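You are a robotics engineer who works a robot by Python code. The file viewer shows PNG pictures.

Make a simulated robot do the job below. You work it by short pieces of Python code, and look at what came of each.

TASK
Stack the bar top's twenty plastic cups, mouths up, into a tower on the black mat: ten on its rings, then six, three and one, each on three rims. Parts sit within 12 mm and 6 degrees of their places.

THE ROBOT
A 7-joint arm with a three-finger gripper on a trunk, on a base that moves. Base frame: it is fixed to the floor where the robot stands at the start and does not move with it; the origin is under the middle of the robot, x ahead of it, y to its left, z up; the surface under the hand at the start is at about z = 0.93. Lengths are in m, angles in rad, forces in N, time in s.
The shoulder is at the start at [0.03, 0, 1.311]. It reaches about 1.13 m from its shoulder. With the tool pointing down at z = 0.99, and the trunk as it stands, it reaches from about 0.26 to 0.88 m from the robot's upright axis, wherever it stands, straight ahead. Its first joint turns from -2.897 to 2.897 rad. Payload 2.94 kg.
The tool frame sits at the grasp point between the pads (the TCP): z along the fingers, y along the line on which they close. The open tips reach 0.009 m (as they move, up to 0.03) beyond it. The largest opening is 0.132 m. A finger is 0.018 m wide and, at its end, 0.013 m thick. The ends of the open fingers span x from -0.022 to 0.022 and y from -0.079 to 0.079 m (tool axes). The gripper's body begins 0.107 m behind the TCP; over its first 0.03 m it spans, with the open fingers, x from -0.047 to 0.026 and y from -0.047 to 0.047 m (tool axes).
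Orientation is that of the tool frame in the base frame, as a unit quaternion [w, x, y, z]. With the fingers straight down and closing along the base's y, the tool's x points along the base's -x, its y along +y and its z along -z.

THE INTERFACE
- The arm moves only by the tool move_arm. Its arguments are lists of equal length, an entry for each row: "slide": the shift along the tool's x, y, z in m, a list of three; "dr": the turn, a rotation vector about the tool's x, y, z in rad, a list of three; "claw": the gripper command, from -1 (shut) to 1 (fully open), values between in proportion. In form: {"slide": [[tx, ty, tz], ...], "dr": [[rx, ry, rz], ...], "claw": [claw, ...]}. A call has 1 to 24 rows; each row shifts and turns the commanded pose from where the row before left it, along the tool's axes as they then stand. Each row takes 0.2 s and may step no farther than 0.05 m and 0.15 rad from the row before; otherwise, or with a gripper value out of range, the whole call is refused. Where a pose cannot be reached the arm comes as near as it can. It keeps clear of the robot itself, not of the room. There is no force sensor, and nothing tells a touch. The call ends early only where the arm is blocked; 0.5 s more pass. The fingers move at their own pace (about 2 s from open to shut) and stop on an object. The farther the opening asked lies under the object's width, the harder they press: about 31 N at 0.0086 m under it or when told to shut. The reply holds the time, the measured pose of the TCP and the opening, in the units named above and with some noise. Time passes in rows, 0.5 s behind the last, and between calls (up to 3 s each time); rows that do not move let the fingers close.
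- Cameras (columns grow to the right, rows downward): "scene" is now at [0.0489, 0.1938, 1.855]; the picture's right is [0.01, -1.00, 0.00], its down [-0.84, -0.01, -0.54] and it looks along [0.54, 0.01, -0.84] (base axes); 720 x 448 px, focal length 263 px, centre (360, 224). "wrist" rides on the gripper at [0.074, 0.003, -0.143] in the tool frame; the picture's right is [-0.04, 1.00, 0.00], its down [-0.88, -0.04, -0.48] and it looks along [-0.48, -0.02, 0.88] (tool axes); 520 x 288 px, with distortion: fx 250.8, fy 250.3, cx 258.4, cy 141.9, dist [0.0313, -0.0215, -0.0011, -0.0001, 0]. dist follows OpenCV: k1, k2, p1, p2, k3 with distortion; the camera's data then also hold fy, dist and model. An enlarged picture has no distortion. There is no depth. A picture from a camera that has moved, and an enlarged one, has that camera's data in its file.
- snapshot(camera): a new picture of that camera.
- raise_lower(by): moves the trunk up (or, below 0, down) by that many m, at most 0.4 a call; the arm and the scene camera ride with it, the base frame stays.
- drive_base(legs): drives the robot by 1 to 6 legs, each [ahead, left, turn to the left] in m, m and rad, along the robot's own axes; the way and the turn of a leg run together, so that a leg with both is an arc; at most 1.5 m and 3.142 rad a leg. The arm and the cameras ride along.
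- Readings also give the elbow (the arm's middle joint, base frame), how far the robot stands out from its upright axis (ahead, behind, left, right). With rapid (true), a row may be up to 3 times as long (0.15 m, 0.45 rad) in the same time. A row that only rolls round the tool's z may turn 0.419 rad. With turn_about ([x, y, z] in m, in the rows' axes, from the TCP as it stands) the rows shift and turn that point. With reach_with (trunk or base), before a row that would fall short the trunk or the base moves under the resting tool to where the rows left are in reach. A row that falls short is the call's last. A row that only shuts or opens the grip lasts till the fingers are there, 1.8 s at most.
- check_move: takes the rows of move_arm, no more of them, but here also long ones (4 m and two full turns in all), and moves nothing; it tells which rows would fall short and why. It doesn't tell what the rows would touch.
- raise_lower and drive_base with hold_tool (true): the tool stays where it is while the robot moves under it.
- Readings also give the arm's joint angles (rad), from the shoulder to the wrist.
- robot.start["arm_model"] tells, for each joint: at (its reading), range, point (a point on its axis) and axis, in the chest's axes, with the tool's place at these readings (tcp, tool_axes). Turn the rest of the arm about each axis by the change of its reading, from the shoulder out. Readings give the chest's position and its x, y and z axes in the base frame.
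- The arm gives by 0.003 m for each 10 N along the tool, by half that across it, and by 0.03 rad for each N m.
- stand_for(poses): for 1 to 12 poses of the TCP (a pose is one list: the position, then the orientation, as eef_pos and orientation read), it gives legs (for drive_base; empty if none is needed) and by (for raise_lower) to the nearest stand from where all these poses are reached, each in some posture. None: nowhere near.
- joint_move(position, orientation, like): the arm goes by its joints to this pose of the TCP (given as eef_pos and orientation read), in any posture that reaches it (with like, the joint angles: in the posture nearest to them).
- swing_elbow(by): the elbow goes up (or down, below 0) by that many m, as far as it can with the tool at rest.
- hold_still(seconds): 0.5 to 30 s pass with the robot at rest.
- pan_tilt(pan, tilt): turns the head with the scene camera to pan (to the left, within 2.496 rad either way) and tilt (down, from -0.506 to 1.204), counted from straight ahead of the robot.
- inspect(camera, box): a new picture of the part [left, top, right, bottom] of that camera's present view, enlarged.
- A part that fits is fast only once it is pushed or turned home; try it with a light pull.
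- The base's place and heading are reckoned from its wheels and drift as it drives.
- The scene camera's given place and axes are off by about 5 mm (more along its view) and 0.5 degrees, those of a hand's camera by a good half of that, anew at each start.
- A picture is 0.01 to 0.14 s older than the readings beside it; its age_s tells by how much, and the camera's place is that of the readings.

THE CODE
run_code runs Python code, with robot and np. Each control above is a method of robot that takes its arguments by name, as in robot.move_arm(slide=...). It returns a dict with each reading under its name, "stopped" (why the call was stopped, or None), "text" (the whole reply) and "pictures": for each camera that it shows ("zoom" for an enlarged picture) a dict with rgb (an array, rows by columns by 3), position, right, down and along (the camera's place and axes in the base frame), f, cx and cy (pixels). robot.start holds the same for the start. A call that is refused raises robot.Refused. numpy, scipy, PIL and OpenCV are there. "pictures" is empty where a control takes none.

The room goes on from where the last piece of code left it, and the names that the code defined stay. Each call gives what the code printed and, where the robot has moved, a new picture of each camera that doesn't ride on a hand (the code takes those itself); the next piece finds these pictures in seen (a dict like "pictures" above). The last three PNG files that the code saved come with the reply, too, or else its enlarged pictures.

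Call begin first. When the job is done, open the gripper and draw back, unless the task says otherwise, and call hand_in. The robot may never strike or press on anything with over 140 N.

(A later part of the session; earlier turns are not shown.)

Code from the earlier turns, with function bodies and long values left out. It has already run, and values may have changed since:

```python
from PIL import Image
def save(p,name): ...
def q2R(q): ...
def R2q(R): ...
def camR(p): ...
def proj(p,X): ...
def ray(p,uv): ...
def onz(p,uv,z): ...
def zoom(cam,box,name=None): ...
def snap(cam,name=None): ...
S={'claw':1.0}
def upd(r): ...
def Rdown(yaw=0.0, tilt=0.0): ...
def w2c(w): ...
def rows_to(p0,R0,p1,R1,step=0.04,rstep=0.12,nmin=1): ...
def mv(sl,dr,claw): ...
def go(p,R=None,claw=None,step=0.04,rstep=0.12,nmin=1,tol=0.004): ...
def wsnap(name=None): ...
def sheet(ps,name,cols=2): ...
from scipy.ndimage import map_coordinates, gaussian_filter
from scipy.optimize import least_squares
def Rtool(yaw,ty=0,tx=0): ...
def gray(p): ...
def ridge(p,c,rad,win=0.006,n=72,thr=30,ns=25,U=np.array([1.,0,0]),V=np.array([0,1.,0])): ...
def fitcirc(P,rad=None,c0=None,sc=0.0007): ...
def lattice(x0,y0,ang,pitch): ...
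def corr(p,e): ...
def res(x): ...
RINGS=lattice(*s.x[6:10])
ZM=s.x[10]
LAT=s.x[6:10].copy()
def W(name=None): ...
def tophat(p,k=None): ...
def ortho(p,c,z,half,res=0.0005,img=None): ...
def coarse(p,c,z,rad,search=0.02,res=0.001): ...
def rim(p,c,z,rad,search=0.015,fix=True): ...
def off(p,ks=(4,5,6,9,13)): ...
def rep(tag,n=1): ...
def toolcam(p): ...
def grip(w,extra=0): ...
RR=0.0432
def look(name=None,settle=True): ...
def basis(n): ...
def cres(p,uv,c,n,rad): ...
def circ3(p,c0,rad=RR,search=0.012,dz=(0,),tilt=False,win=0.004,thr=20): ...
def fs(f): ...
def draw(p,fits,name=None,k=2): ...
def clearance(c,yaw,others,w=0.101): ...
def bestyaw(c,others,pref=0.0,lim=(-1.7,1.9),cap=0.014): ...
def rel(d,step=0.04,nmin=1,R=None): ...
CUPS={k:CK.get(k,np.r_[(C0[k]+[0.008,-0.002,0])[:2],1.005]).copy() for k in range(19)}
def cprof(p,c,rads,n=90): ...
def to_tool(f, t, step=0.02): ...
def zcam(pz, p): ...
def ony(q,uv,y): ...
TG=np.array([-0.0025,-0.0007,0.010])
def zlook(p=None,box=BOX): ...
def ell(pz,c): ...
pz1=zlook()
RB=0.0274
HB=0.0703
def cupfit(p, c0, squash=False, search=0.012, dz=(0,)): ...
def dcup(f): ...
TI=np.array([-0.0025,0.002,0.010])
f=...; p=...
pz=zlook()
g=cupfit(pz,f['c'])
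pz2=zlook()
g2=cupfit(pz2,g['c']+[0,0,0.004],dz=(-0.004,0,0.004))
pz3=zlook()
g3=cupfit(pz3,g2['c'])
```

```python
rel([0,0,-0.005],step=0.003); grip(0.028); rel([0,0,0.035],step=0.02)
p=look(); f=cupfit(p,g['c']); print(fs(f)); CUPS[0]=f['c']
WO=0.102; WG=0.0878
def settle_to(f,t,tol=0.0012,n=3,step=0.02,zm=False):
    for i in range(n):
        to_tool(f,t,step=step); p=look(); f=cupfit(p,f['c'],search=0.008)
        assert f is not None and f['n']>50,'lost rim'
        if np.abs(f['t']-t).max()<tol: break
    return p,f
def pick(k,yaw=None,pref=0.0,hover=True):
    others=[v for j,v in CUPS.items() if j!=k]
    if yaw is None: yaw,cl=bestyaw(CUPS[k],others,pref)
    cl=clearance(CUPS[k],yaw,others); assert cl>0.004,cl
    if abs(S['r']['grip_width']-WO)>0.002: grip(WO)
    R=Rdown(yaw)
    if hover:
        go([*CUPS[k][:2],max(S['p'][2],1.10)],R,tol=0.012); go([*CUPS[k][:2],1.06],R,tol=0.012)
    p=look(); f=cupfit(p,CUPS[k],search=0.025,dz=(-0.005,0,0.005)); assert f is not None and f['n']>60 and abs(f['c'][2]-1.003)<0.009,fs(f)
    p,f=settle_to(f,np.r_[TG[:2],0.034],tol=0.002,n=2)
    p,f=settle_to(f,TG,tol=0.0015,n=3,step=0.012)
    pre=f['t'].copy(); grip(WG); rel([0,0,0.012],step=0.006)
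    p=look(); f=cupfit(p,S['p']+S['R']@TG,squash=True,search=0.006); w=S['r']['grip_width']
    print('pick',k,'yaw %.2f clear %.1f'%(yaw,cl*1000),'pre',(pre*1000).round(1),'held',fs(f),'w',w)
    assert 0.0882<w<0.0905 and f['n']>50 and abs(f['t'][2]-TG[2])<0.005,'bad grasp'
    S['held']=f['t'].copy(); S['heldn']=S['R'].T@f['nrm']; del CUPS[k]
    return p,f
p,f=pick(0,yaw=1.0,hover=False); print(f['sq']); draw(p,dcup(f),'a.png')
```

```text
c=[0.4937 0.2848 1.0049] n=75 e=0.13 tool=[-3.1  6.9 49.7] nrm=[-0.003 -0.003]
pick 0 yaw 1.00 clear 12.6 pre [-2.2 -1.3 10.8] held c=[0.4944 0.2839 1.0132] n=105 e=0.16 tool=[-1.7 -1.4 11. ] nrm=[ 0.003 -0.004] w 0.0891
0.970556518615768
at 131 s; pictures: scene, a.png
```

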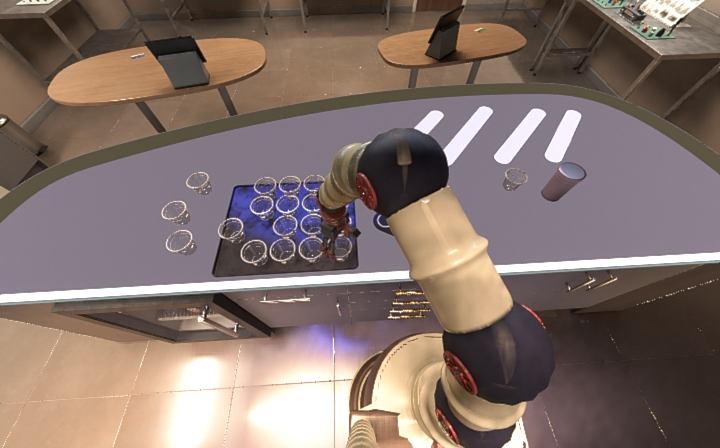

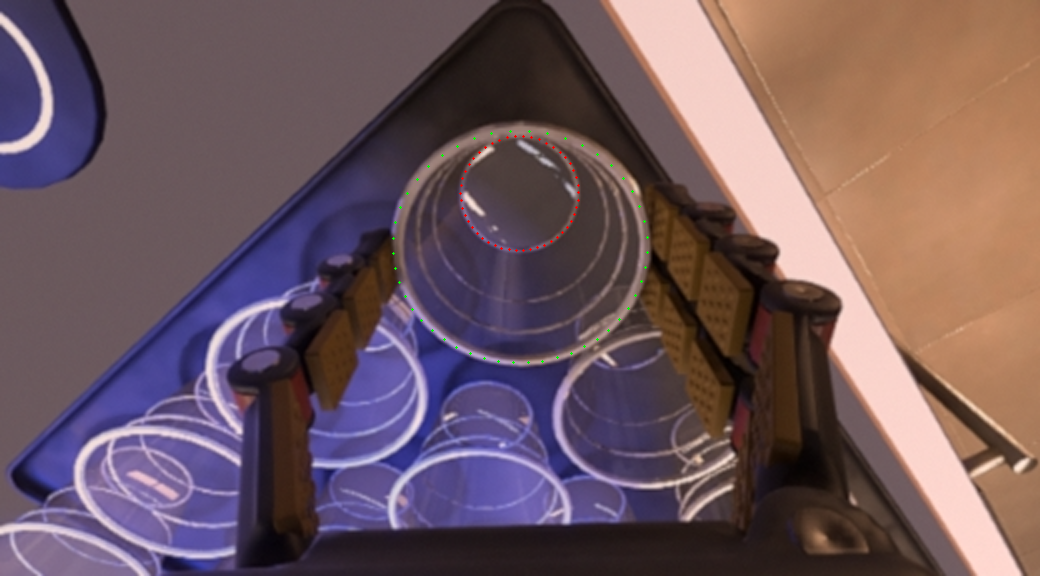

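```python
PITCH=LAT[3]; RRING=0.0315
def matfit(p,js=None,lat=None,z0=None,free=False,search=0.012):
    lat=LAT if lat is None else lat; z=ZM if z0 is None else z0; js=list(range(10)) if js is None else js
    L=lattice(*lat); a=np.linspace(0,2*np.pi,48,endpoint=False); circ=RRING*np.c_[np.cos(a),np.sin(a)]
    th=np.minimum(tophat(p),90); best=(-1,)
    P=np.concatenate([L[j]+circ for j in js])
    for dz in (-0.004,0,0.004):
      for dx in np.arange(-search,search+1e-6,0.002):
        for dy in np.arange(-search,search+1e-6,0.002):
            uv=proj(p,np.c_[P+[dx,dy],np.full(len(P),z+dz)]); sc=map_coordinates(th,[uv[:,1],uv[:,0]],order=1).sum()
            if sc>best[0]: best=(sc,dx,dy,dz)
    x=np.array([lat[0]+best[1],lat[1]+best[2],lat[2],z+best[3]])
    for it in range(2):
        L=lattice(*x[:3],PITCH); ob=[(j,ridge(p,np.r_[L[j],x[3]],RRING,win=0.005,thr=45,n=72)) for j in js]; ob=[(j,u) for j,u in ob if len(u)>12]
        def fun(x):
            L=lattice(*x[:3],PITCH); k=(p['position'][2]-z)/(p['position'][2]-x[3])
            return np.r_[np.concatenate([(np.linalg.norm(onz(p,u,x[3])[:,:2]-L[j],axis=1)-RRING)*k for j,u in ob]),(x[2]-lat[2])*0.05]
        s=least_squares(fun,x,loss='cauchy',f_scale=0.0004,x_scale=[.001,.001,.005,.001]); x=s.x
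    return dict(lat=np.r_[x[:3],PITCH],z=x[3],L=lattice(*x[:3],PITCH),n=[(j,len(u)) for j,u in ob],e=float(np.median(np.abs(s.fun))))
def dmat(m): return [dict(c=np.r_[l,m['z']],rad=RRING) for l in m['L']]
rel([0,0,0.10],step=0.025)
go([*RINGS[5],1.12],Rdown(0.3),step=0.03,tol=0.01)
p=look(); m=matfit(p); print(m['lat'].round(4),m['z'],m['n'],m['e'])
go([*m['L'][5],1.05],Rdown(0.3),step=0.03,tol=0.01)
p=look(); m=matfit(p); print(m['lat'].round(4),m['z'],m['n'],m['e'])
f=cupfit(p,S['p']+S['R']@S['held'],squash=True,search=0.004); print(fs(f),f['foot'])
print(fs(circ3(p,np.r_[m['L'][5],m['z']],rad=RRING,search=0.004,thr=45)))
draw(p,dcup(f)+dmat(m),'a.png')
```

```text
[ 0.6714 -0.0629 -0.9556  0.0948] 0.937510114681305 [(0, 60), (1, 35), (2, 68), (3, 26), (4, 72), (5, 54), (6, 58), (7, 25), (8, 49)] 9.496907158097074e-05
[ 0.6713 -0.0628 -0.9555  0.0948] 0.9372028391105901 [(0, 64), (1, 34), (2, 62), (3, 35), (4, 72), (5, 52), (6, 47), (7, 21), (8, 46)] 0.0001240798559481037
c=[ 0.6696 -0.0655  1.0502] n=45 e=0.20 tool=[ 2.2 -2.4 -0.3] nrm=[0.132 0.014] [ 0.66030442 -0.06652342  0.98052817]
c=[ 0.6714 -0.0628  0.937 ] n=81 e=0.06 tool=[ -0.4  -0.4 112.9] nrm=[0. 0.]
at 138 s; pictures: scene, a.png
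```

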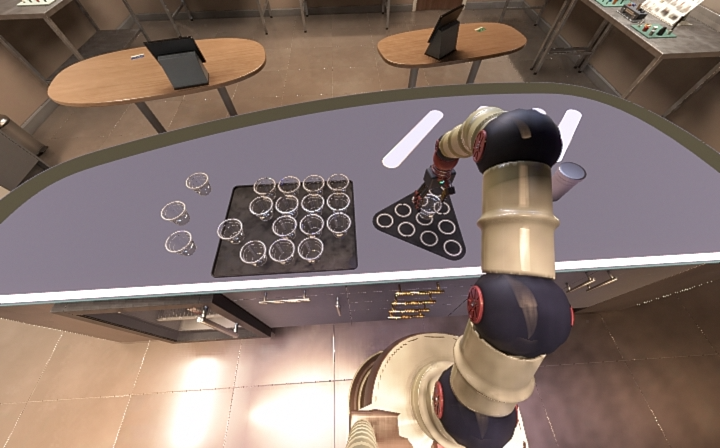

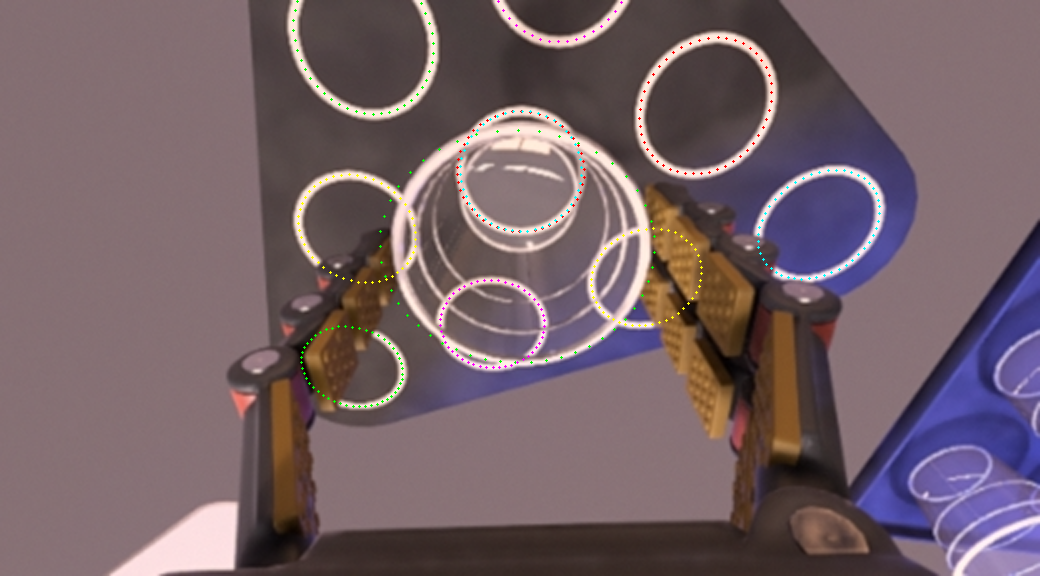

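```python
_cupfit_src=None
def cupref(p,c,n=None,squash=False,win=0.003,usefoot=True):
    # like cupfit, but from a known pose, without the coarse search
    n=np.array([0,0,1.]) if n is None else n; Y=p['tR'][:,1]
    def rs(uv,c,n,rad,sq):
        v=ray(p,uv); o=p['position']; P=o+v*(((c-o)@n)/(v@n))[:,None]-c; P=P+np.outer(P@Y,Y)*(1/sq-1)
        return (np.linalg.norm(P,axis=1)-rad)*0.2/np.linalg.norm(c-o)
    for it in range(3):
        U,V,n=basis(n); u1=ridge(p,c,RR,win=win+0.001,thr=15,n=120,U=U,V=V); u2=ridge(p,c-HB*n,RB,win=0.002,thr=12,n=90,U=U,V=V)
        if len(u1)<20: return None
        if len(u2)<10 or not usefoot: u2=u2[:0]
        def fun(x):
            n=basis(np.r_[x[3:5],1])[2]; sq=x[5] if squash else 1.0
            return np.r_[rs(u1,x[:3],n,RR,sq),rs(u2,x[:3]-HB*n,n,RB,sq) if len(u2) else [],(x[5]-0.972)*0.02,x[3:5]*(0.005 if len(u2) else 0.5)]
        s=least_squares(fun,[*c,n[0],n[1],0.972],loss='cauchy',f_scale=0.0003,x_scale=[.001,.001,.001,.02,.02,.02]); c=s.x[:3]; n=basis(np.r_[s.x[3:5],1])[2]
    inl=np.abs(s.fun)<0.0007
    return dict(c=c,nrm=n,n=int(inl[:len(u1)].sum()),nb=int(inl[len(u1):-3].sum()),e=float(np.median(np.abs(s.fun))),rad=RR,t=p['tR'].T@(c-p['tp']),foot=c-HB*n,sq=s.x[5])
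def heldfit(p): return cupref(p,p['tp']+p['tR']@S['held'],p['tR']@S['heldn'],squash=True)
def footpos(): return S['p']+S['R']@(S['held']-HB*S['heldn'])
print(fs(heldfit(p)))
for h in (0.012,0.0012):
    rel(np.r_[m['L'][5],m['z']+h]-footpos(),step=0.012 if h>0.005 else 0.004); p=look(); m=matfit(p,lat=m['lat'],z0=m['z'],search=0.004)
    print(h,'foot-target',((footpos()-np.r_[m['L'][5],m['z']])*1000).round(1),m['z'],fs(heldfit(p)))
draw(p,dcup(heldfit(p))+dmat(m),'a.png')
```

```text
c=[ 0.6724 -0.0633  1.0399] n=102 e=0.15 tool=[-1.2 -1.1 10. ] nrm=[-0.     0.003]
0.012 foot-target [ 1.1 -0.3 12.1] 0.93646256760692 c=[ 0.672  -0.0621  1.0191] n=111 e=0.11 tool=[-1.4 -1.1 10.7] nrm=[-0.007  0.   ]
0.0012 foot-target [0.3 0.4 2.4] 0.9370784411790061 c=[ 0.6717 -0.0614  1.0101] n=109 e=0.10 tool=[-1.3 -1.1 10.6] nrm=[-0.005  0.   ]
at 141 s; pictures: scene, a.png
```

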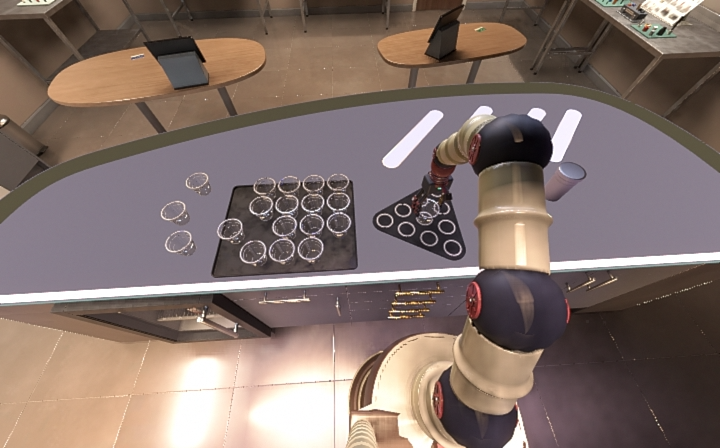

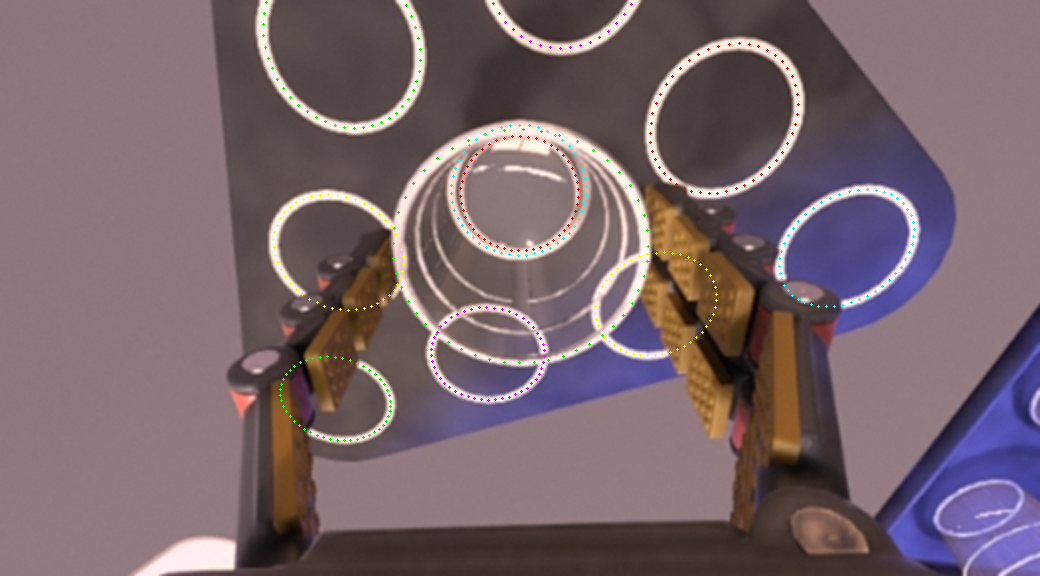

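```python
rel([0,0,-0.002]); p=look(); m=matfit(p,lat=m['lat'],z0=m['z'],search=0.002); h=heldfit(p)
print('foot-target',((footpos()-np.r_[m['L'][5],m['z']])*1000).round(1),fs(h))
grip(WO); p=look(); m=matfit(p,lat=m['lat'],z0=m['z'],search=0.002); g=cupref(p,h['c']-[0,0,0.002]); print(fs(g),'rim over mat',g['c'][2]-m['z'],(g['c'][:2]-m['L'][5])*1000)
rel([0,0,0.04],step=0.02); p=look(); m=matfit(p,lat=m['lat'],z0=m['z'],search=0.004); g=cupref(p,g['c']); print(fs(g),'rim over mat',g['c'][2]-m['z'],(g['c'][:2]-m['L'][5])*1000)
draw(p,dcup(g)+dmat(m),'a.png')
```

```text
foot-target [0.5 0.5 0.4] c=[ 0.672  -0.0616  1.008 ] n=111 e=0.10 tool=[-1.3 -1.1 10.4] nrm=[-0.002 -0.   ]
c=[ 0.6727 -0.0614  1.0066] n=108 e=0.17 tool=[-1.8 -1.4 12. ] nrm=[-0.002 -0.003] rim over mat 0.0699310396360463 [0.80426705 0.7699028 ]
c=[ 0.6721 -0.0612  1.007 ] n=110 e=0.13 tool=[-2.2 -0.9 50.9] nrm=[-0.002 -0.001] rim over mat 0.06964745037376463 [0.70877046 0.88553009]
at 145 s; pictures: scene, a.png
```

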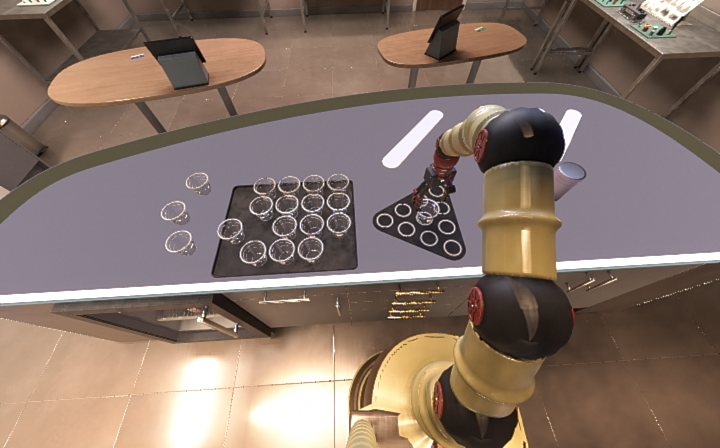

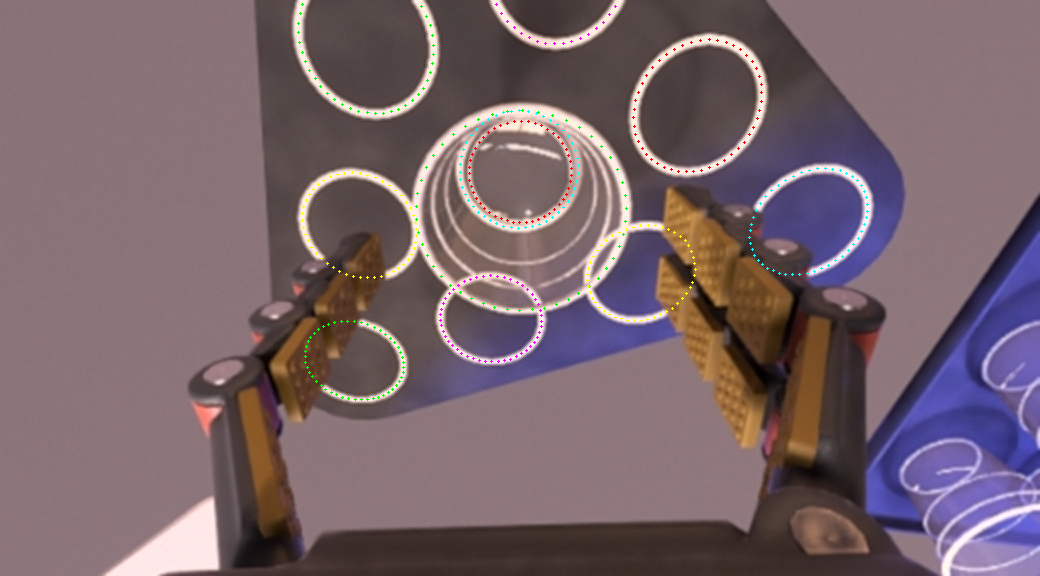

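```python
PLACED={0:{5:g['c'].copy()},1:{},2:{},3:{}}; LAT=m['lat'].copy(); LOG=[]
def ztravel():
    top=max([1.006]+[c[2] for l in PLACED.values() for c in l.values()]); return top+0.002+0.081+0.03
def carry(xy,R,z=None):
    z=ztravel() if z is None else z
    if S['p'][2]<z-0.005: rel([0,0,z-S['p'][2]],step=0.025)
    go([*xy,z],R,step=0.03,rstep=0.1,tol=0.012)
def place_ring(j,pref=0.0,yaw=None,offset=(0,0),release=True):
    global LAT
    L=lattice(*LAT); tgt=L[j]+offset; others=list(PLACED[0].values())
    if yaw is None: yaw,cl=bestyaw(tgt,others,pref,cap=0.016)
    cl=clearance(tgt,yaw,others,WO); assert cl>0.004,cl
    carry(tgt,Rdown(yaw)); p=look(); m=matfit(p); h=heldfit(p)
    assert m['e']<0.0004 and h is not None and np.abs(h['t']-S['held']).max()<0.003,(m,fs(h))
    for hh,st in ((0.035,0.025),(0.010,0.012),(0.0003,0.005)):
        for it in range(3):
            rel(np.r_[m['L'][j]+offset,m['z']+hh]-footpos(),step=st); p=look(); m=matfit(p,lat=m['lat'],z0=m['z'],search=0.004); assert m['e']<0.0004,m
            d=footpos()-np.r_[m['L'][j]+offset,m['z']+hh]
            if hh>0.02 and np.abs(d).max()<0.004: break
            if hh>0.005 and np.abs(d).max()<0.0015: break
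            if hh<0.005 and np.abs(d[:2]).max()<0.002 and d[2]<0.001: break
    h=heldfit(p); print('ring',j,'yaw %.2f clear %.1f'%(yaw,cl*1000),'err',(d*1000).round(1),'held',(h['t']*1000).round(1),h['nrm'][:2].round(3))
    assert np.abs(d).max()<0.003
    grip(WO); rel([0,0,0.04],step=0.015); p=look(); m=matfit(p,lat=m['lat'],z0=m['z'],search=0.004); g=cupref(p,np.r_[m['L'][j]+offset,m['z']+0.0698])
    print('  placed',fs(g),'off ring',((g['c'][:2]-m['L'][j])*1000).round(1),'h',round(g['c'][2]-m['z'],4))
    PLACED[0][j]=np.r_[L[j]+g['c'][:2]-m['L'][j],1.007]; LOG.append(draw(p,dcup(g)+dmat(m)))
    rel([0,0,0.06]); return p
rel([0,0,0.06])
pick(1); place_ring(2,pref=0.0); Image.fromarray(LOG[-1]).save('a.png')
```

```text
pick 1 yaw 0.98 clear 14.0 pre [-1.6 -1.9  9.8] held c=[0.4917 0.3856 1.0142] n=100 e=0.19 tool=[-1.  -1.4 10. ] nrm=[ 0.005 -0.002] w 0.089
ring 2 yaw 0.00 clear 47.5 err [-0.3  0.3 -0.1] held [-1.  -1.3 10. ] [ 0.005 -0.002]
  placed c=[ 0.7672 -0.0558  1.0065] n=117 e=0.10 tool=[-1.8 -1.9 51.3] nrm=[-0.002 -0.002] off ring [ 0.1 -0.6] h 0.0688
at 172 s; pictures: scene, a.png
```

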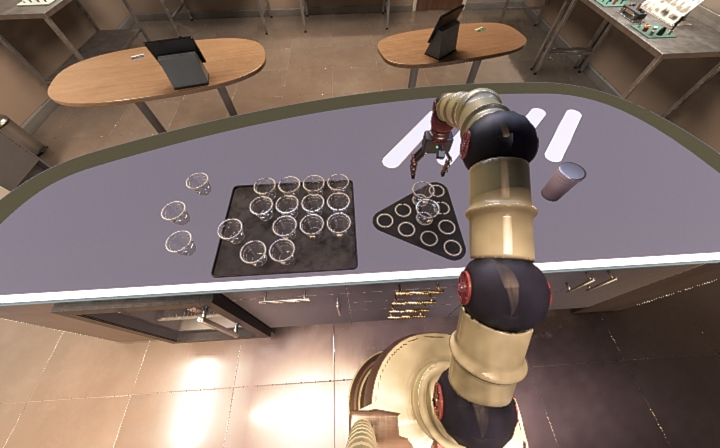

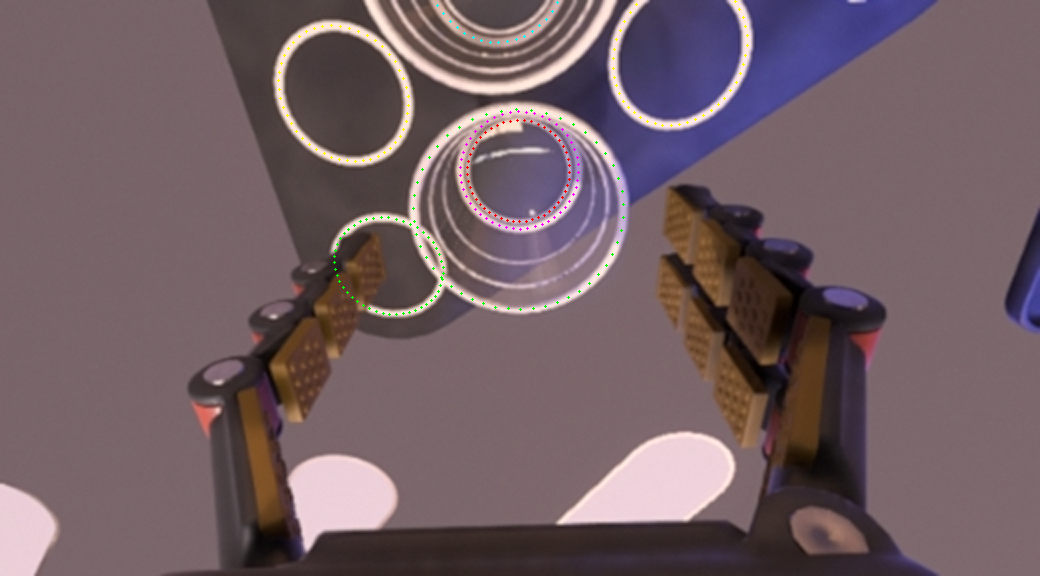

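```python
pick(4,pref=0.5); place_ring(6,pref=0.3)
print(robot.stand_for(poses=[[*lattice(*LAT)[3],1.13,*R2q(Rdown(-0.43))],[*lattice(*LAT)[3],1.017,*R2q(Rdown(-0.43))]])['text'])
pick(2,pref=0.5)
Image.fromarray(LOG[-1]).save('a.png')
```

```text
pick 4 yaw 0.98 clear 11.9 pre [-3.4 -0.7 10.1] held c=[0.6045 0.2894 1.0145] n=84 e=0.21 tool=[-2.3 -1.7  9.7] nrm=[ 0.014 -0.005] w 0.0895
ring 6 yaw 1.68 clear 16.8 err [-0.1  0.5  0.4] held [-1.1 -1.3  8.2] [ 0.003 -0.005]
  placed c=[ 0.7258 -0.1384  1.0066] n=113 e=0.12 tool=[-0.1 -2.3 50. ] nrm=[ 0.    -0.005] off ring [ 0.8 -0.2] h 0.0703
legs: [[0.15, -0.075, 0.0]]
by: 0.0
pick 2 yaw 0.94 clear 13.7 pre [-2.1 -1.4 11.2] held c=[0.4837 0.489  1.0148] n=101 e=0.16 tool=[-1.7 -1.3 11.3] nrm=[ 0.005 -0.004] w 0.0894
at 209 s; pictures: scene, a.png
```

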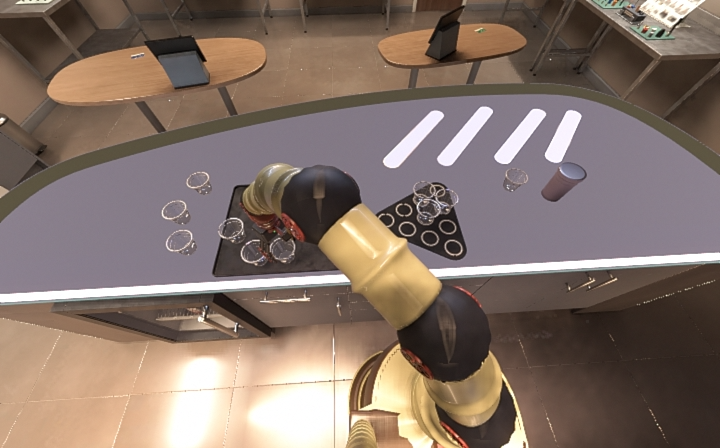

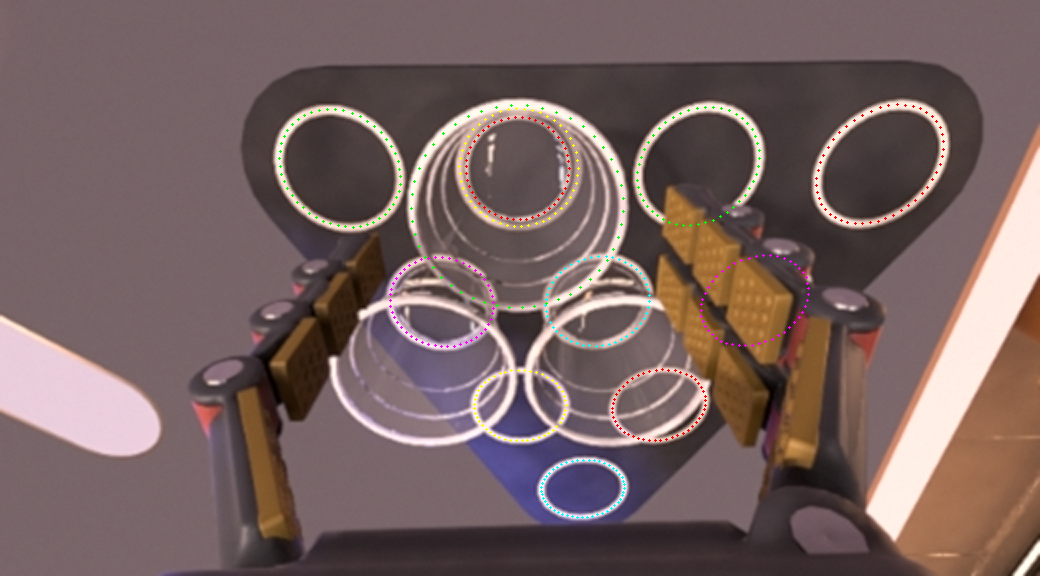

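```python
rel([0,0,ztravel()-S['p'][2]],step=0.025)
def chk(poses):
    p0,R0=S['p'],S['R']; sl=[];dr=[]
    for p1,R1 in poses:
        a,b=rows_to(p0,R0,np.array(p1,float),R1,step=10,rstep=10); sl+=a;dr+=b; p0,R0=np.array(p1,float),R1
    return robot.check_move(slide=sl,dr=dr,claw=[S['claw']]*len(sl))['text']
L=lattice(*LAT); print(bestyaw(L[3],list(PLACED[0].values()),0,cap=0.016))
print(chk([([*L[3],1.12],Rdown(-0.43)),([*L[3],1.017],Rdown(-0.43))]))
ps=seen['scene']
print('edge',onz(ps,[[0,304],[200,292],[400,279],[700,262]],0.90).round(3))
print('edge top',onz(ps,[[0,295],[200,283],[460,268],[700,254]],0.933).round(3))
print('foot',onz(ps,[[100,341],[250,336],[600,311]],0.0).round(3))
```

```text
(-0.45999999999999885, np.float64(0.016119030843433697))
every row is in reach
edge [[ 0.3    1.489  0.9  ]
 [ 0.355  0.79   0.9  ]
 [ 0.417  0.049  0.9  ]
 [ 0.508 -1.148  0.9  ]]
edge top [[ 0.322  1.468  0.933]
 [ 0.377  0.781  0.933]
 [ 0.452 -0.175  0.933]
 [ 0.526 -1.125  0.933]]
foot [[ 0.31   1.881  0.   ]
 [ 0.355  0.918  0.   ]
 [ 0.554 -1.466 -0.   ]]
at 210 s; pictures: scene
```

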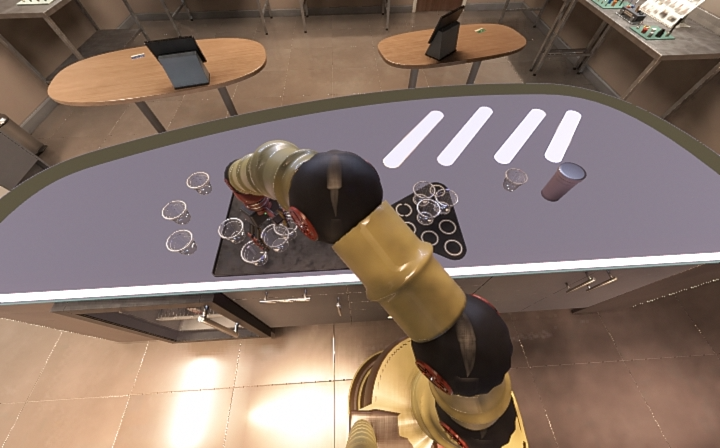

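```python
place_ring(3,pref=0.0)
pick(5,pref=0.5); place_ring(1,pref=0.3)
sheet(LOG[-2:],'a.png',1)
```

```text
ring 3 yaw -0.46 clear 16.2 err [-0.7  0.7 -0.3] held [-1.4 -0.9 10.9] [0.001 0.004]
  placed c=[ 0.8192 -0.1348  1.0074] n=120 e=0.12 tool=[-1.4 -1.1 52.2] nrm=[ 0.004 -0.   ] off ring [-0.2 -0.1] h 0.0667
pick 5 yaw 0.96 clear 11.6 pre [-3.7 -1.1 10.1] held c=[0.5963 0.393  1.0146] n=85 e=0.17 tool=[-3.1 -1.7  9.8] nrm=[ 0.01  -0.003] w 0.0892
ring 1 yaw 1.46 clear 17.2 err [0.3 0.3 0.2] held [-2.1 -1.4  9.5] [-0.005 -0.011]
  placed c=[0.7125 0.0271 1.0056] n=115 e=0.11 tool=[-3.3 -0.6 50.7] nrm=[ 0.    -0.008] off ring [-0.7 -0.3] h 0.0689
at 250 s; pictures: scene, a.png
```

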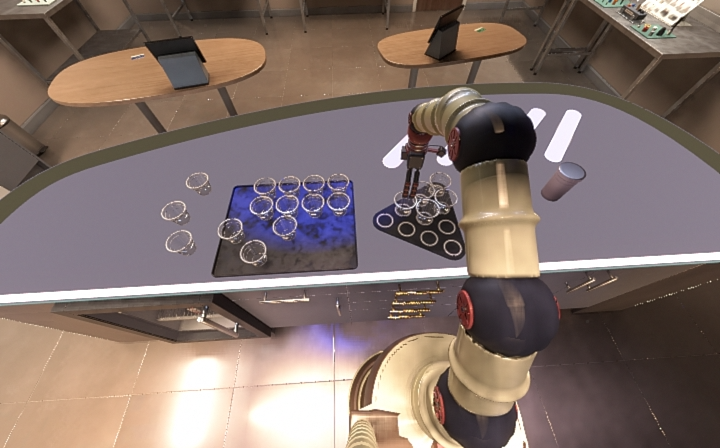

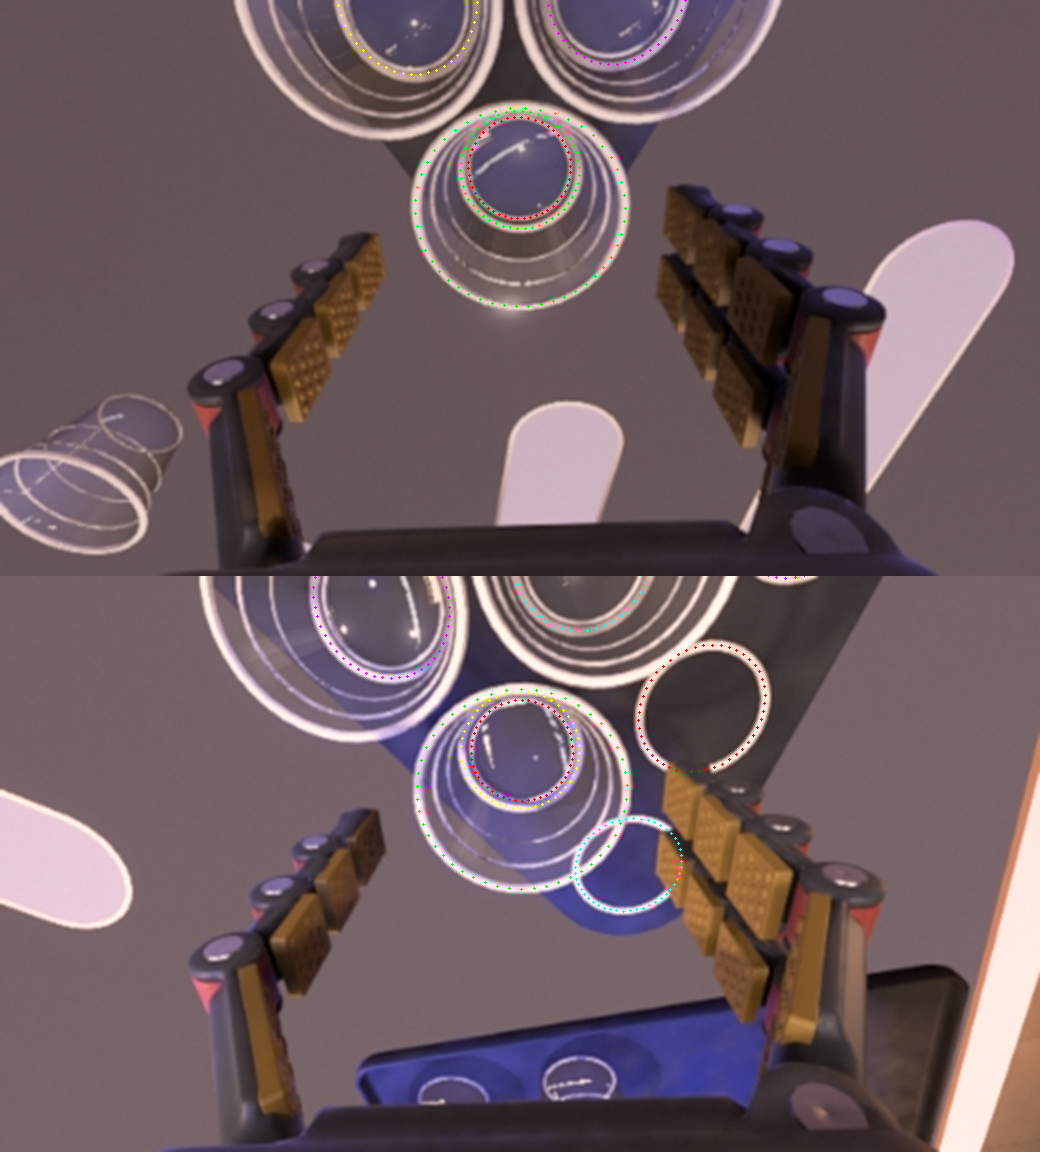

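```python
pick(8,pref=0.5); place_ring(8,pref=0.3)
pick(6,pref=0.5); place_ring(4,pref=0.3)
sheet(LOG[-2:],'a.png',1)
```

```text
Traceback (most recent call last):
  File "code30", line 2, in <module>
    pick(8,pref=0.5); place_ring(8,pref=0.3)
    ~~~~^^^^^^^^^^^^
  File "code22", line 19, in pick
    p=look(); f=cupfit(p,CUPS[k],search=0.025,dz=(-0.005,0,0.005)); assert f is not None and f['n']>60 and abs(f['c'][2]-1.003)<0.009,fs(f)
                                                                           ^^^^^^^^^^^^^^^^^^^^^^^^^^^^^^^^^^^^^^^^^^^^^^^^^^^^^^^^^^
AssertionError: c=[0.7292 0.3257 0.9928] n=23 e=0.64 tool=[-36.1  -5.5  66.2] nrm=[0. 0.]
at 254 s; pictures: scene
```

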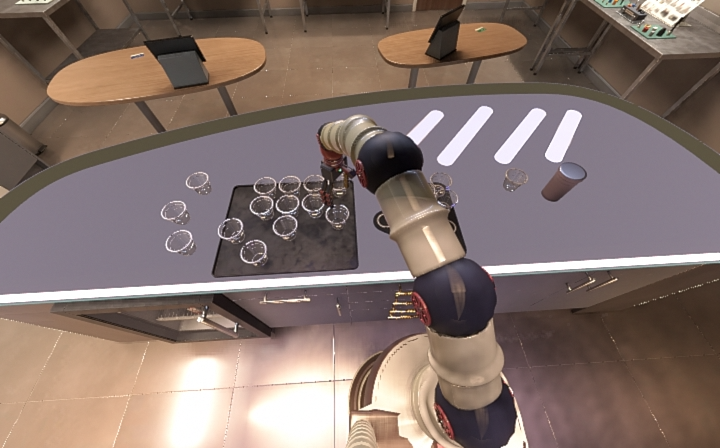

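```python
p=look('a.png'); print(S['r']['text']); print(CUPS[8])
zoom('scene',[270,150,400,260],'b.png')
```

```text
t: 254.6
eef_pos: [0.7049, 0.2993, 1.0594]
orientation: [0.0, -0.471, 0.882, 0.001]
grip_width: 0.102
joint angles: [-0.415, 0.724, 0.398, 1.066, 0.002, 0.942, -0.567]
elbow: [0.3651, 0.1481, 1.5374]
trunk travel left (down, up): [-0.376, 0.164]
robot x, y, heading: [0.0019, 0.0025, -0.001]
stands out: [0.769, 0.27, 0.356, 0.27]
chest position: [0.0074, 0.0037, 1.3118]
chest axes: [[1.0, 0.0, -0.006], [0.0, 1.0, -0.0034], [0.006, 0.0034, 1.0]]
head pan, tilt: [0.014, 0.995]
[0.70483896 0.2984456  1.005     ]
at 255 s; pictures: scene, a.png, b.png
```

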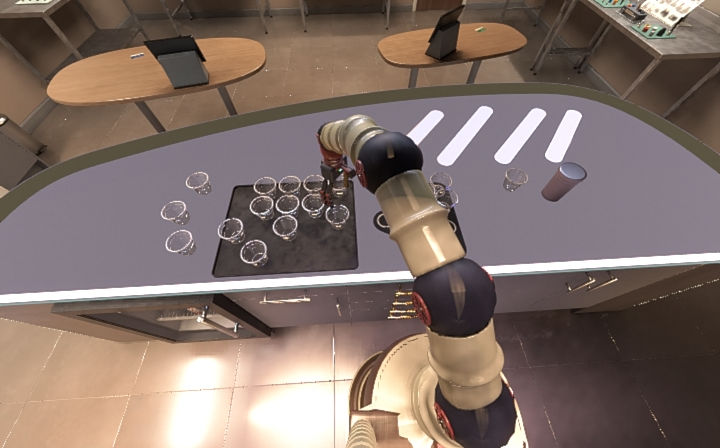

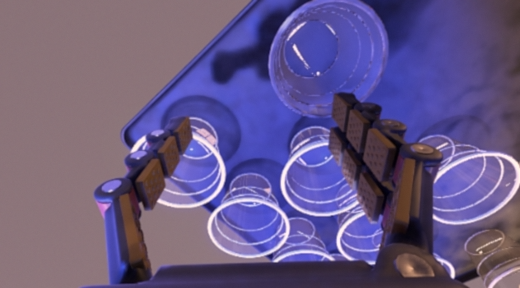

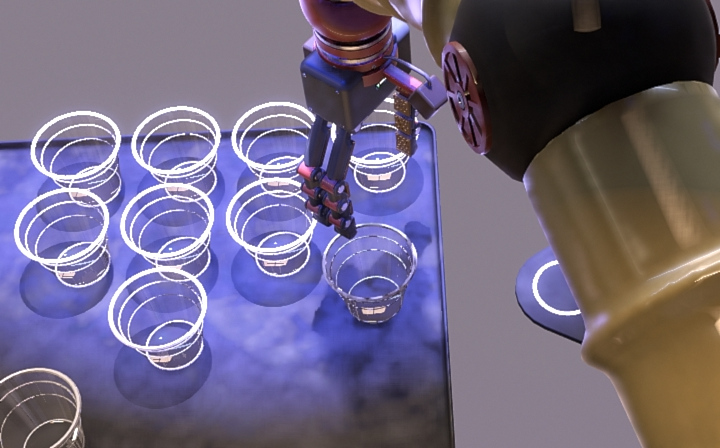

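```python
f=cupfit(p,np.array([0.65,0.295,1.005]),search=0.03); print(fs(f))
go([0.66,0.38,1.15],Rdown(0.2),tol=0.01); p=look()
CUPS[8]=f['c'].copy(); fl=[]
for k in CUPS:
    g=circ3(p,CUPS[k],search=0.015)
    if g is not None and g['n']>60: print(k,((g['c']-CUPS[k])*1000).round(1),g['n']); fl.append(g)
draw(p,fl,'a.png')
```

```text
c=[0.645  0.3004 1.003 ] n=59 e=0.19 tool=[32.1 50.6 55.9] nrm=[ 0.016 -0.017]
8 [-1.5 -1.1  1.9] 112
9 [ 2.6 -0.9 -1.2] 118
10 [-2.3 -3.2 -0.3] 79
11 [-3.8 -3.7 -0.8] 80
12 [ 3.  -0.8 -1. ] 78
13 [ 1.6 -1.3 -1.1] 119
14 [-1.9 -2.8 -1.4] 77
at 258 s; pictures: scene, a.png
```

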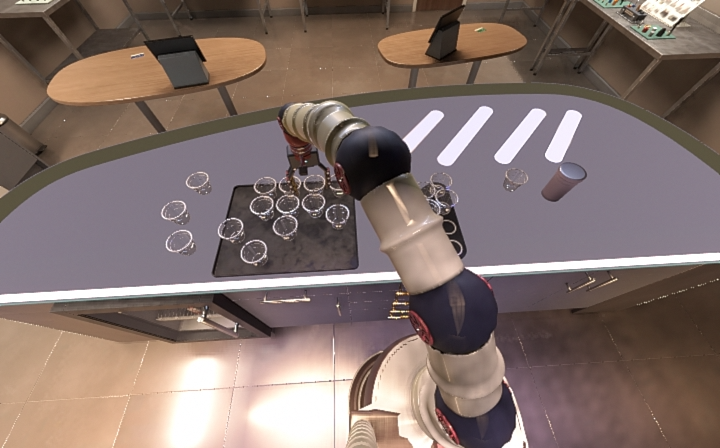

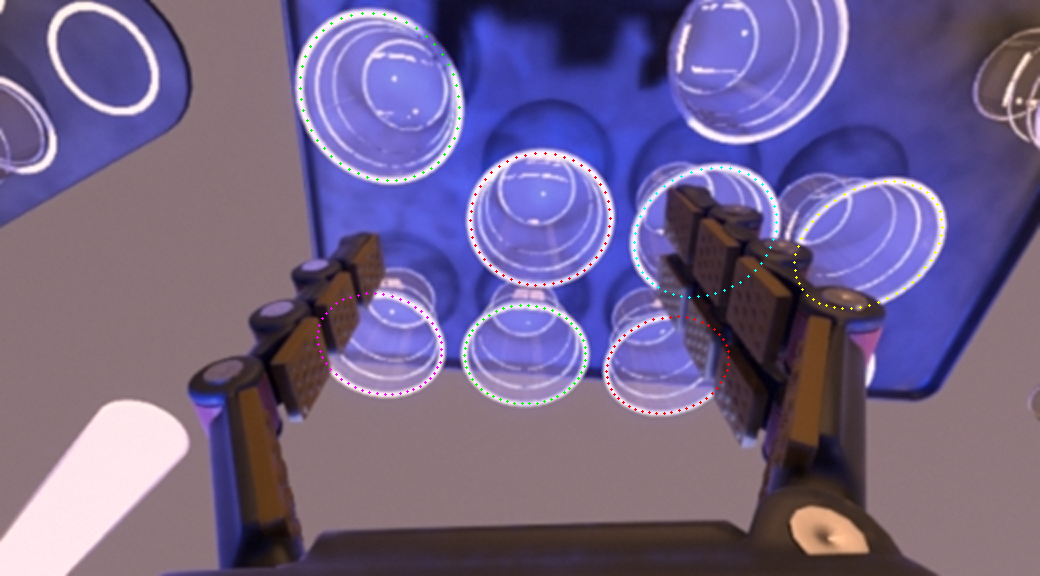

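```python
CUPS[8]=fl[0]['c'].copy()
pick(8,pref=0.5); place_ring(8,pref=0.3)
pick(6,pref=0.5); place_ring(4,pref=0.3)
sheet(LOG[-2:],'a.png',1)
```

```text
pick 8 yaw 0.50 clear 25.9 pre [-2.9 -1.1  9.5] held c=[0.6458 0.3011 1.013 ] n=73 e=0.11 tool=[-3.2 -0.8 10.8] nrm=[0.01  0.007] w 0.0893
Traceback (most recent call last):
  File "code33", line 3, in <module>
    pick(8,pref=0.5); place_ring(8,pref=0.3)
                      ~~~~~~~~~~^^^^^^^^^^^^
  File "code26", line 15, in place_ring
    assert m['e']<0.0004 and h is not None and np.abs(h['t']-S['held']).max()<0.003,(m,fs(h))
           ^^^^^^^^^^^^^^^^^^^^^^^^^^^^^^^^^^^^^^^^^^^^^^^^^^^^^^^^^^^^^^^^^^^^^^^^
AssertionError: ({'lat': array([ 0.6697264 , -0.06302714, -0.95764819,  0.09479394]), 'z': np.float64(0.9373073332665585), 'L': array([[ 0.65504312,  0.1005029 ],
       [ 0.70959181,  0.02297658],
       [ 0.76414051, -0.05454974],
       [ 0.81868921, -0.13207607],
       [ 0.6151777 ,  0.01449918],
       [ 0.6697264 , -0.06302714],
       [ 0.72427509, -0.14055346],
       [ 0.57531228, -0.07150454],
       [ 0.62986098, -0.14903086],
       [ 0.53544687, -0.15750826]]), 'n': [(1, 23), (2, 25), (3, 31), (4, 18), (6, 45), (7, 72), (8, 57), (9, 27)], 'e': 0.00015540590155764436}, 'c=[ 0.6373 -0.1478  1.112 ] n=104 e=0.11 tool=[-0.9 -1.2  7.5] nrm=[-0.003 -0.009]')
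at 272 s; pictures: scene
```

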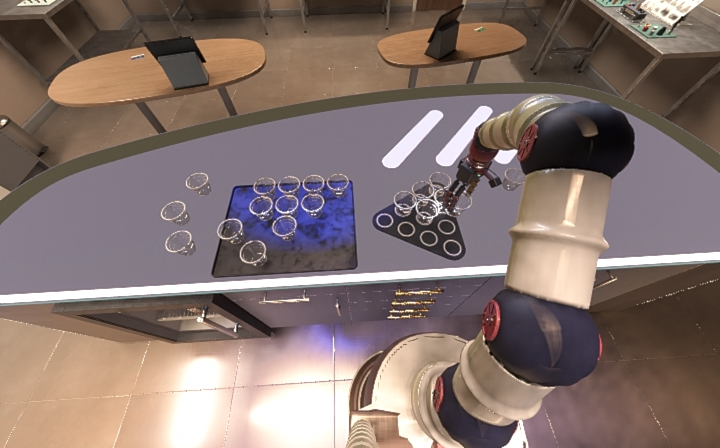

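```python
p=look(); h=heldfit(p); print(fs(h),h['nb'],h['sq'],S['r']['grip_width']); pz=zlook(p); hz=heldfit(pz); print(fs(hz),hz['nb'],hz['sq'])
sheet([draw(p,dcup(h)),draw(pz,dcup(hz))],'a.png',1)
```

```text
c=[ 0.6373 -0.1478  1.112 ] n=104 e=0.11 tool=[-0.9 -1.2  7.5] nrm=[-0.003 -0.009] 62 0.9697244083410047 0.0893
c=[ 0.6373 -0.1476  1.1119] n=106 e=0.09 tool=[-1.1 -1.1  7.6] nrm=[-0.007 -0.012] 69 0.9728954142179884
at 272 s; pictures: scene, a.png
```

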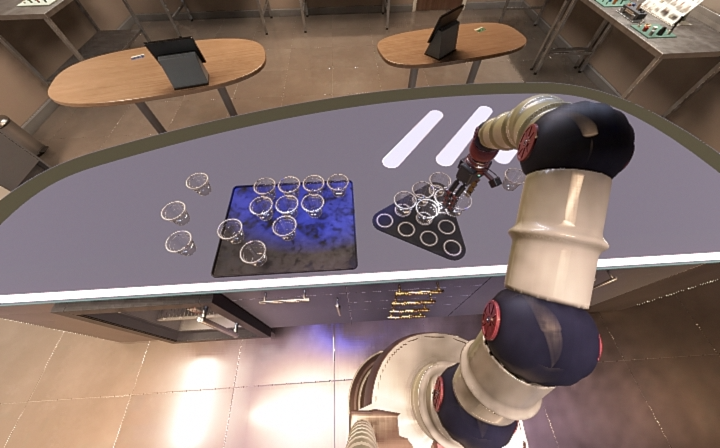

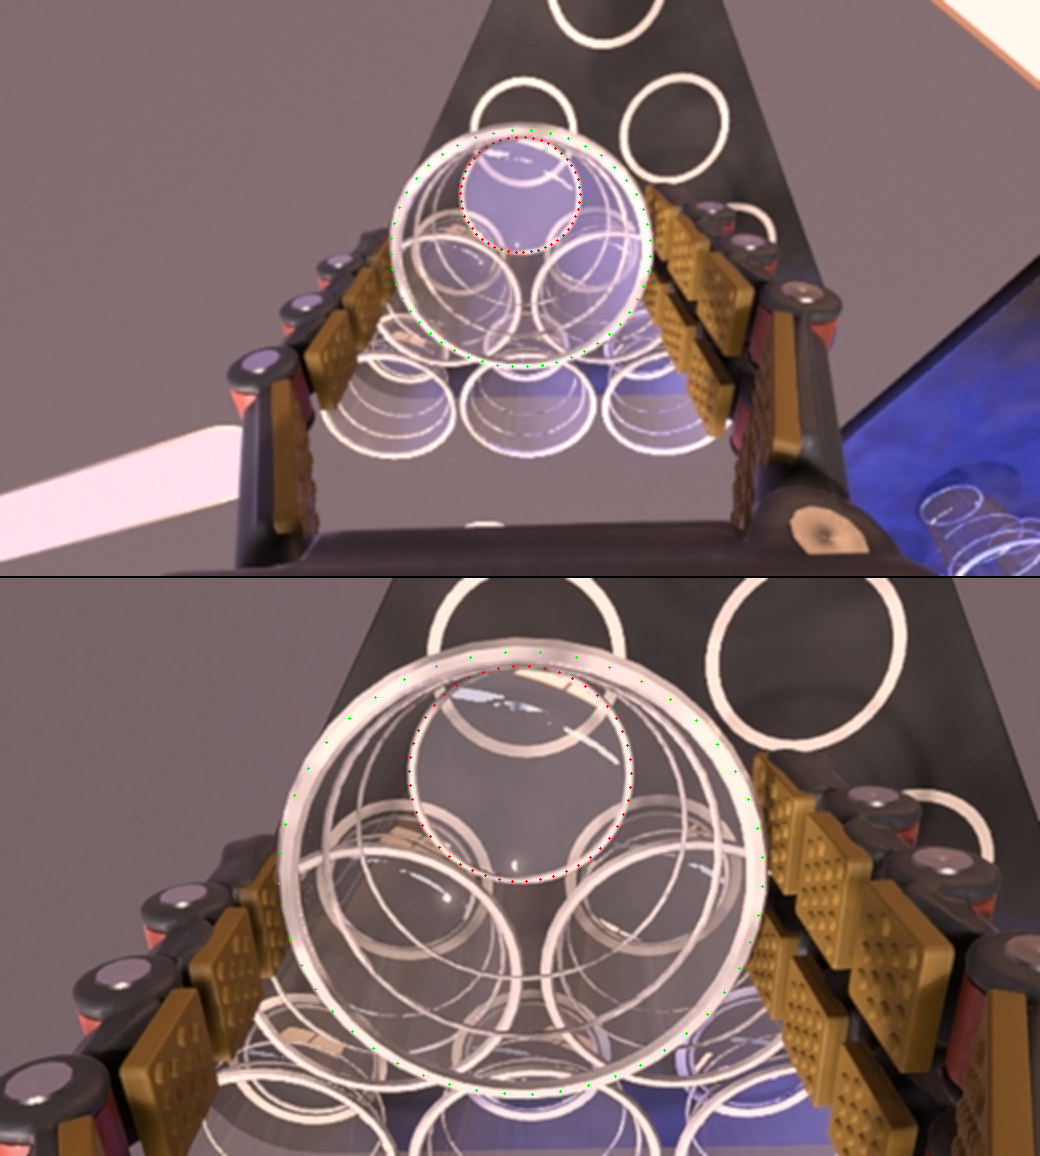

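```python
def reheld(p):
    h=heldfit(p); assert h is not None and h['n']>70 and np.abs(h['t']-S['held']).max()<0.005 and np.abs(h['nrm'][:2]).max()<0.04,fs(h)
    if h['n']>92 and h['nb']>40: S['held']=h['t'].copy(); S['heldn']=S['R'].T@h['nrm']
    return h
def place_ring(j,pref=0.0,yaw=None,offset=(0,0),mincl=0.004):
    L=lattice(*LAT); tgt=L[j]+offset; others=list(PLACED[0].values())
    if yaw is None: yaw,cl=bestyaw(tgt,others,pref,cap=0.016)
    cl=clearance(tgt,yaw,others,WO); assert cl>mincl,cl
    carry(tgt,Rdown(yaw)); p=look(); m=matfit(p); h=reheld(p)
    assert m['e']<0.0004,m
    for k,c in PLACED[0].items():   # neighbours still where they were?
        if np.linalg.norm(c[:2]-tgt)<0.12:
            g=circ3(p,np.r_[c[:2]-L[k]+m['L'][k],m['z']+0.0698],search=0.004)
            if g is not None and g['n']>45 and np.linalg.norm(g['c'][:2]-m['L'][k]-(c[:2]-L[k]))>0.004: print('  neighbour',k,'differs',fs(g))
    for hh,st in ((0.035,0.025),(0.010,0.012),(0.0003,0.005)):
        for it in range(3):
            rel(np.r_[m['L'][j]+offset,m['z']+hh]-footpos(),step=st); p=look(); m=matfit(p,lat=m['lat'],z0=m['z'],search=0.004); assert m['e']<0.0004,m
            d=footpos()-np.r_[m['L'][j]+offset,m['z']+hh]
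            if hh>0.02 and np.abs(d).max()<0.004: break
            if hh>0.005 and np.abs(d).max()<0.0015: break
            if hh<0.005 and np.abs(d[:2]).max()<0.002 and d[2]<0.001: break
    h=heldfit(p); print('ring',j,'yaw %.2f clear %.1f'%(yaw,cl*1000),'err',(d*1000).round(1),'held',(h['t']*1000).round(1),h['nrm'][:2].round(3))
    assert np.abs(d).max()<0.003
    grip(WO); rel([0,0,0.04],step=0.015); p=look(); m=matfit(p,lat=m['lat'],z0=m['z'],search=0.004); g=cupref(p,np.r_[m['L'][j]+offset,m['z']+0.0698])
    print('  placed',fs(g),'off ring',((g['c'][:2]-m['L'][j])*1000).round(1),'h',round(g['c'][2]-m['z'],4))
    PLACED[0][j]=np.r_[L[j]+g['c'][:2]-m['L'][j],1.007]; LOG.append(draw(p,dcup(g)+dmat(m)))
    rel([0,0,0.06]); return p
place_ring(8,pref=0.3)
pick(6,pref=0.5); place_ring(4,pref=0.3)
sheet(LOG[-2:],'a.png',1)
```

```text
ring 8 yaw 0.62 clear 16.3 err [0.6 0.1 0.5] held [-0.8 -1.2  6.4] [ 0.01  -0.002]
  placed c=[ 0.6302 -0.1487  1.0068] n=120 e=0.16 tool=[-2.  -0.2 46.7] nrm=[-0.005 -0.002] off ring [ 0.3 -0.3] h 0.0702
pick 6 yaw 0.50 clear 30.5 pre [-3.1  0.2  9.3] held c=[0.5879 0.4934 1.0154] n=72 e=0.16 tool=[-2.6 -1.   9.3] nrm=[0.002 0.002] w 0.0893
ring 4 yaw -0.22 clear 16.6 err [-0.2 -0.6  0.8] held [-2.3 -0.9  8.3] [0.003 0.   ]
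  placed c=[0.6172 0.0166 1.0074] n=113 e=0.12 tool=[-3.3 -0.8 48.6] nrm=[0.004 0.003] off ring [ 0.6 -0.4] h 0.0699
at 309 s; pictures: scene, a.png
```

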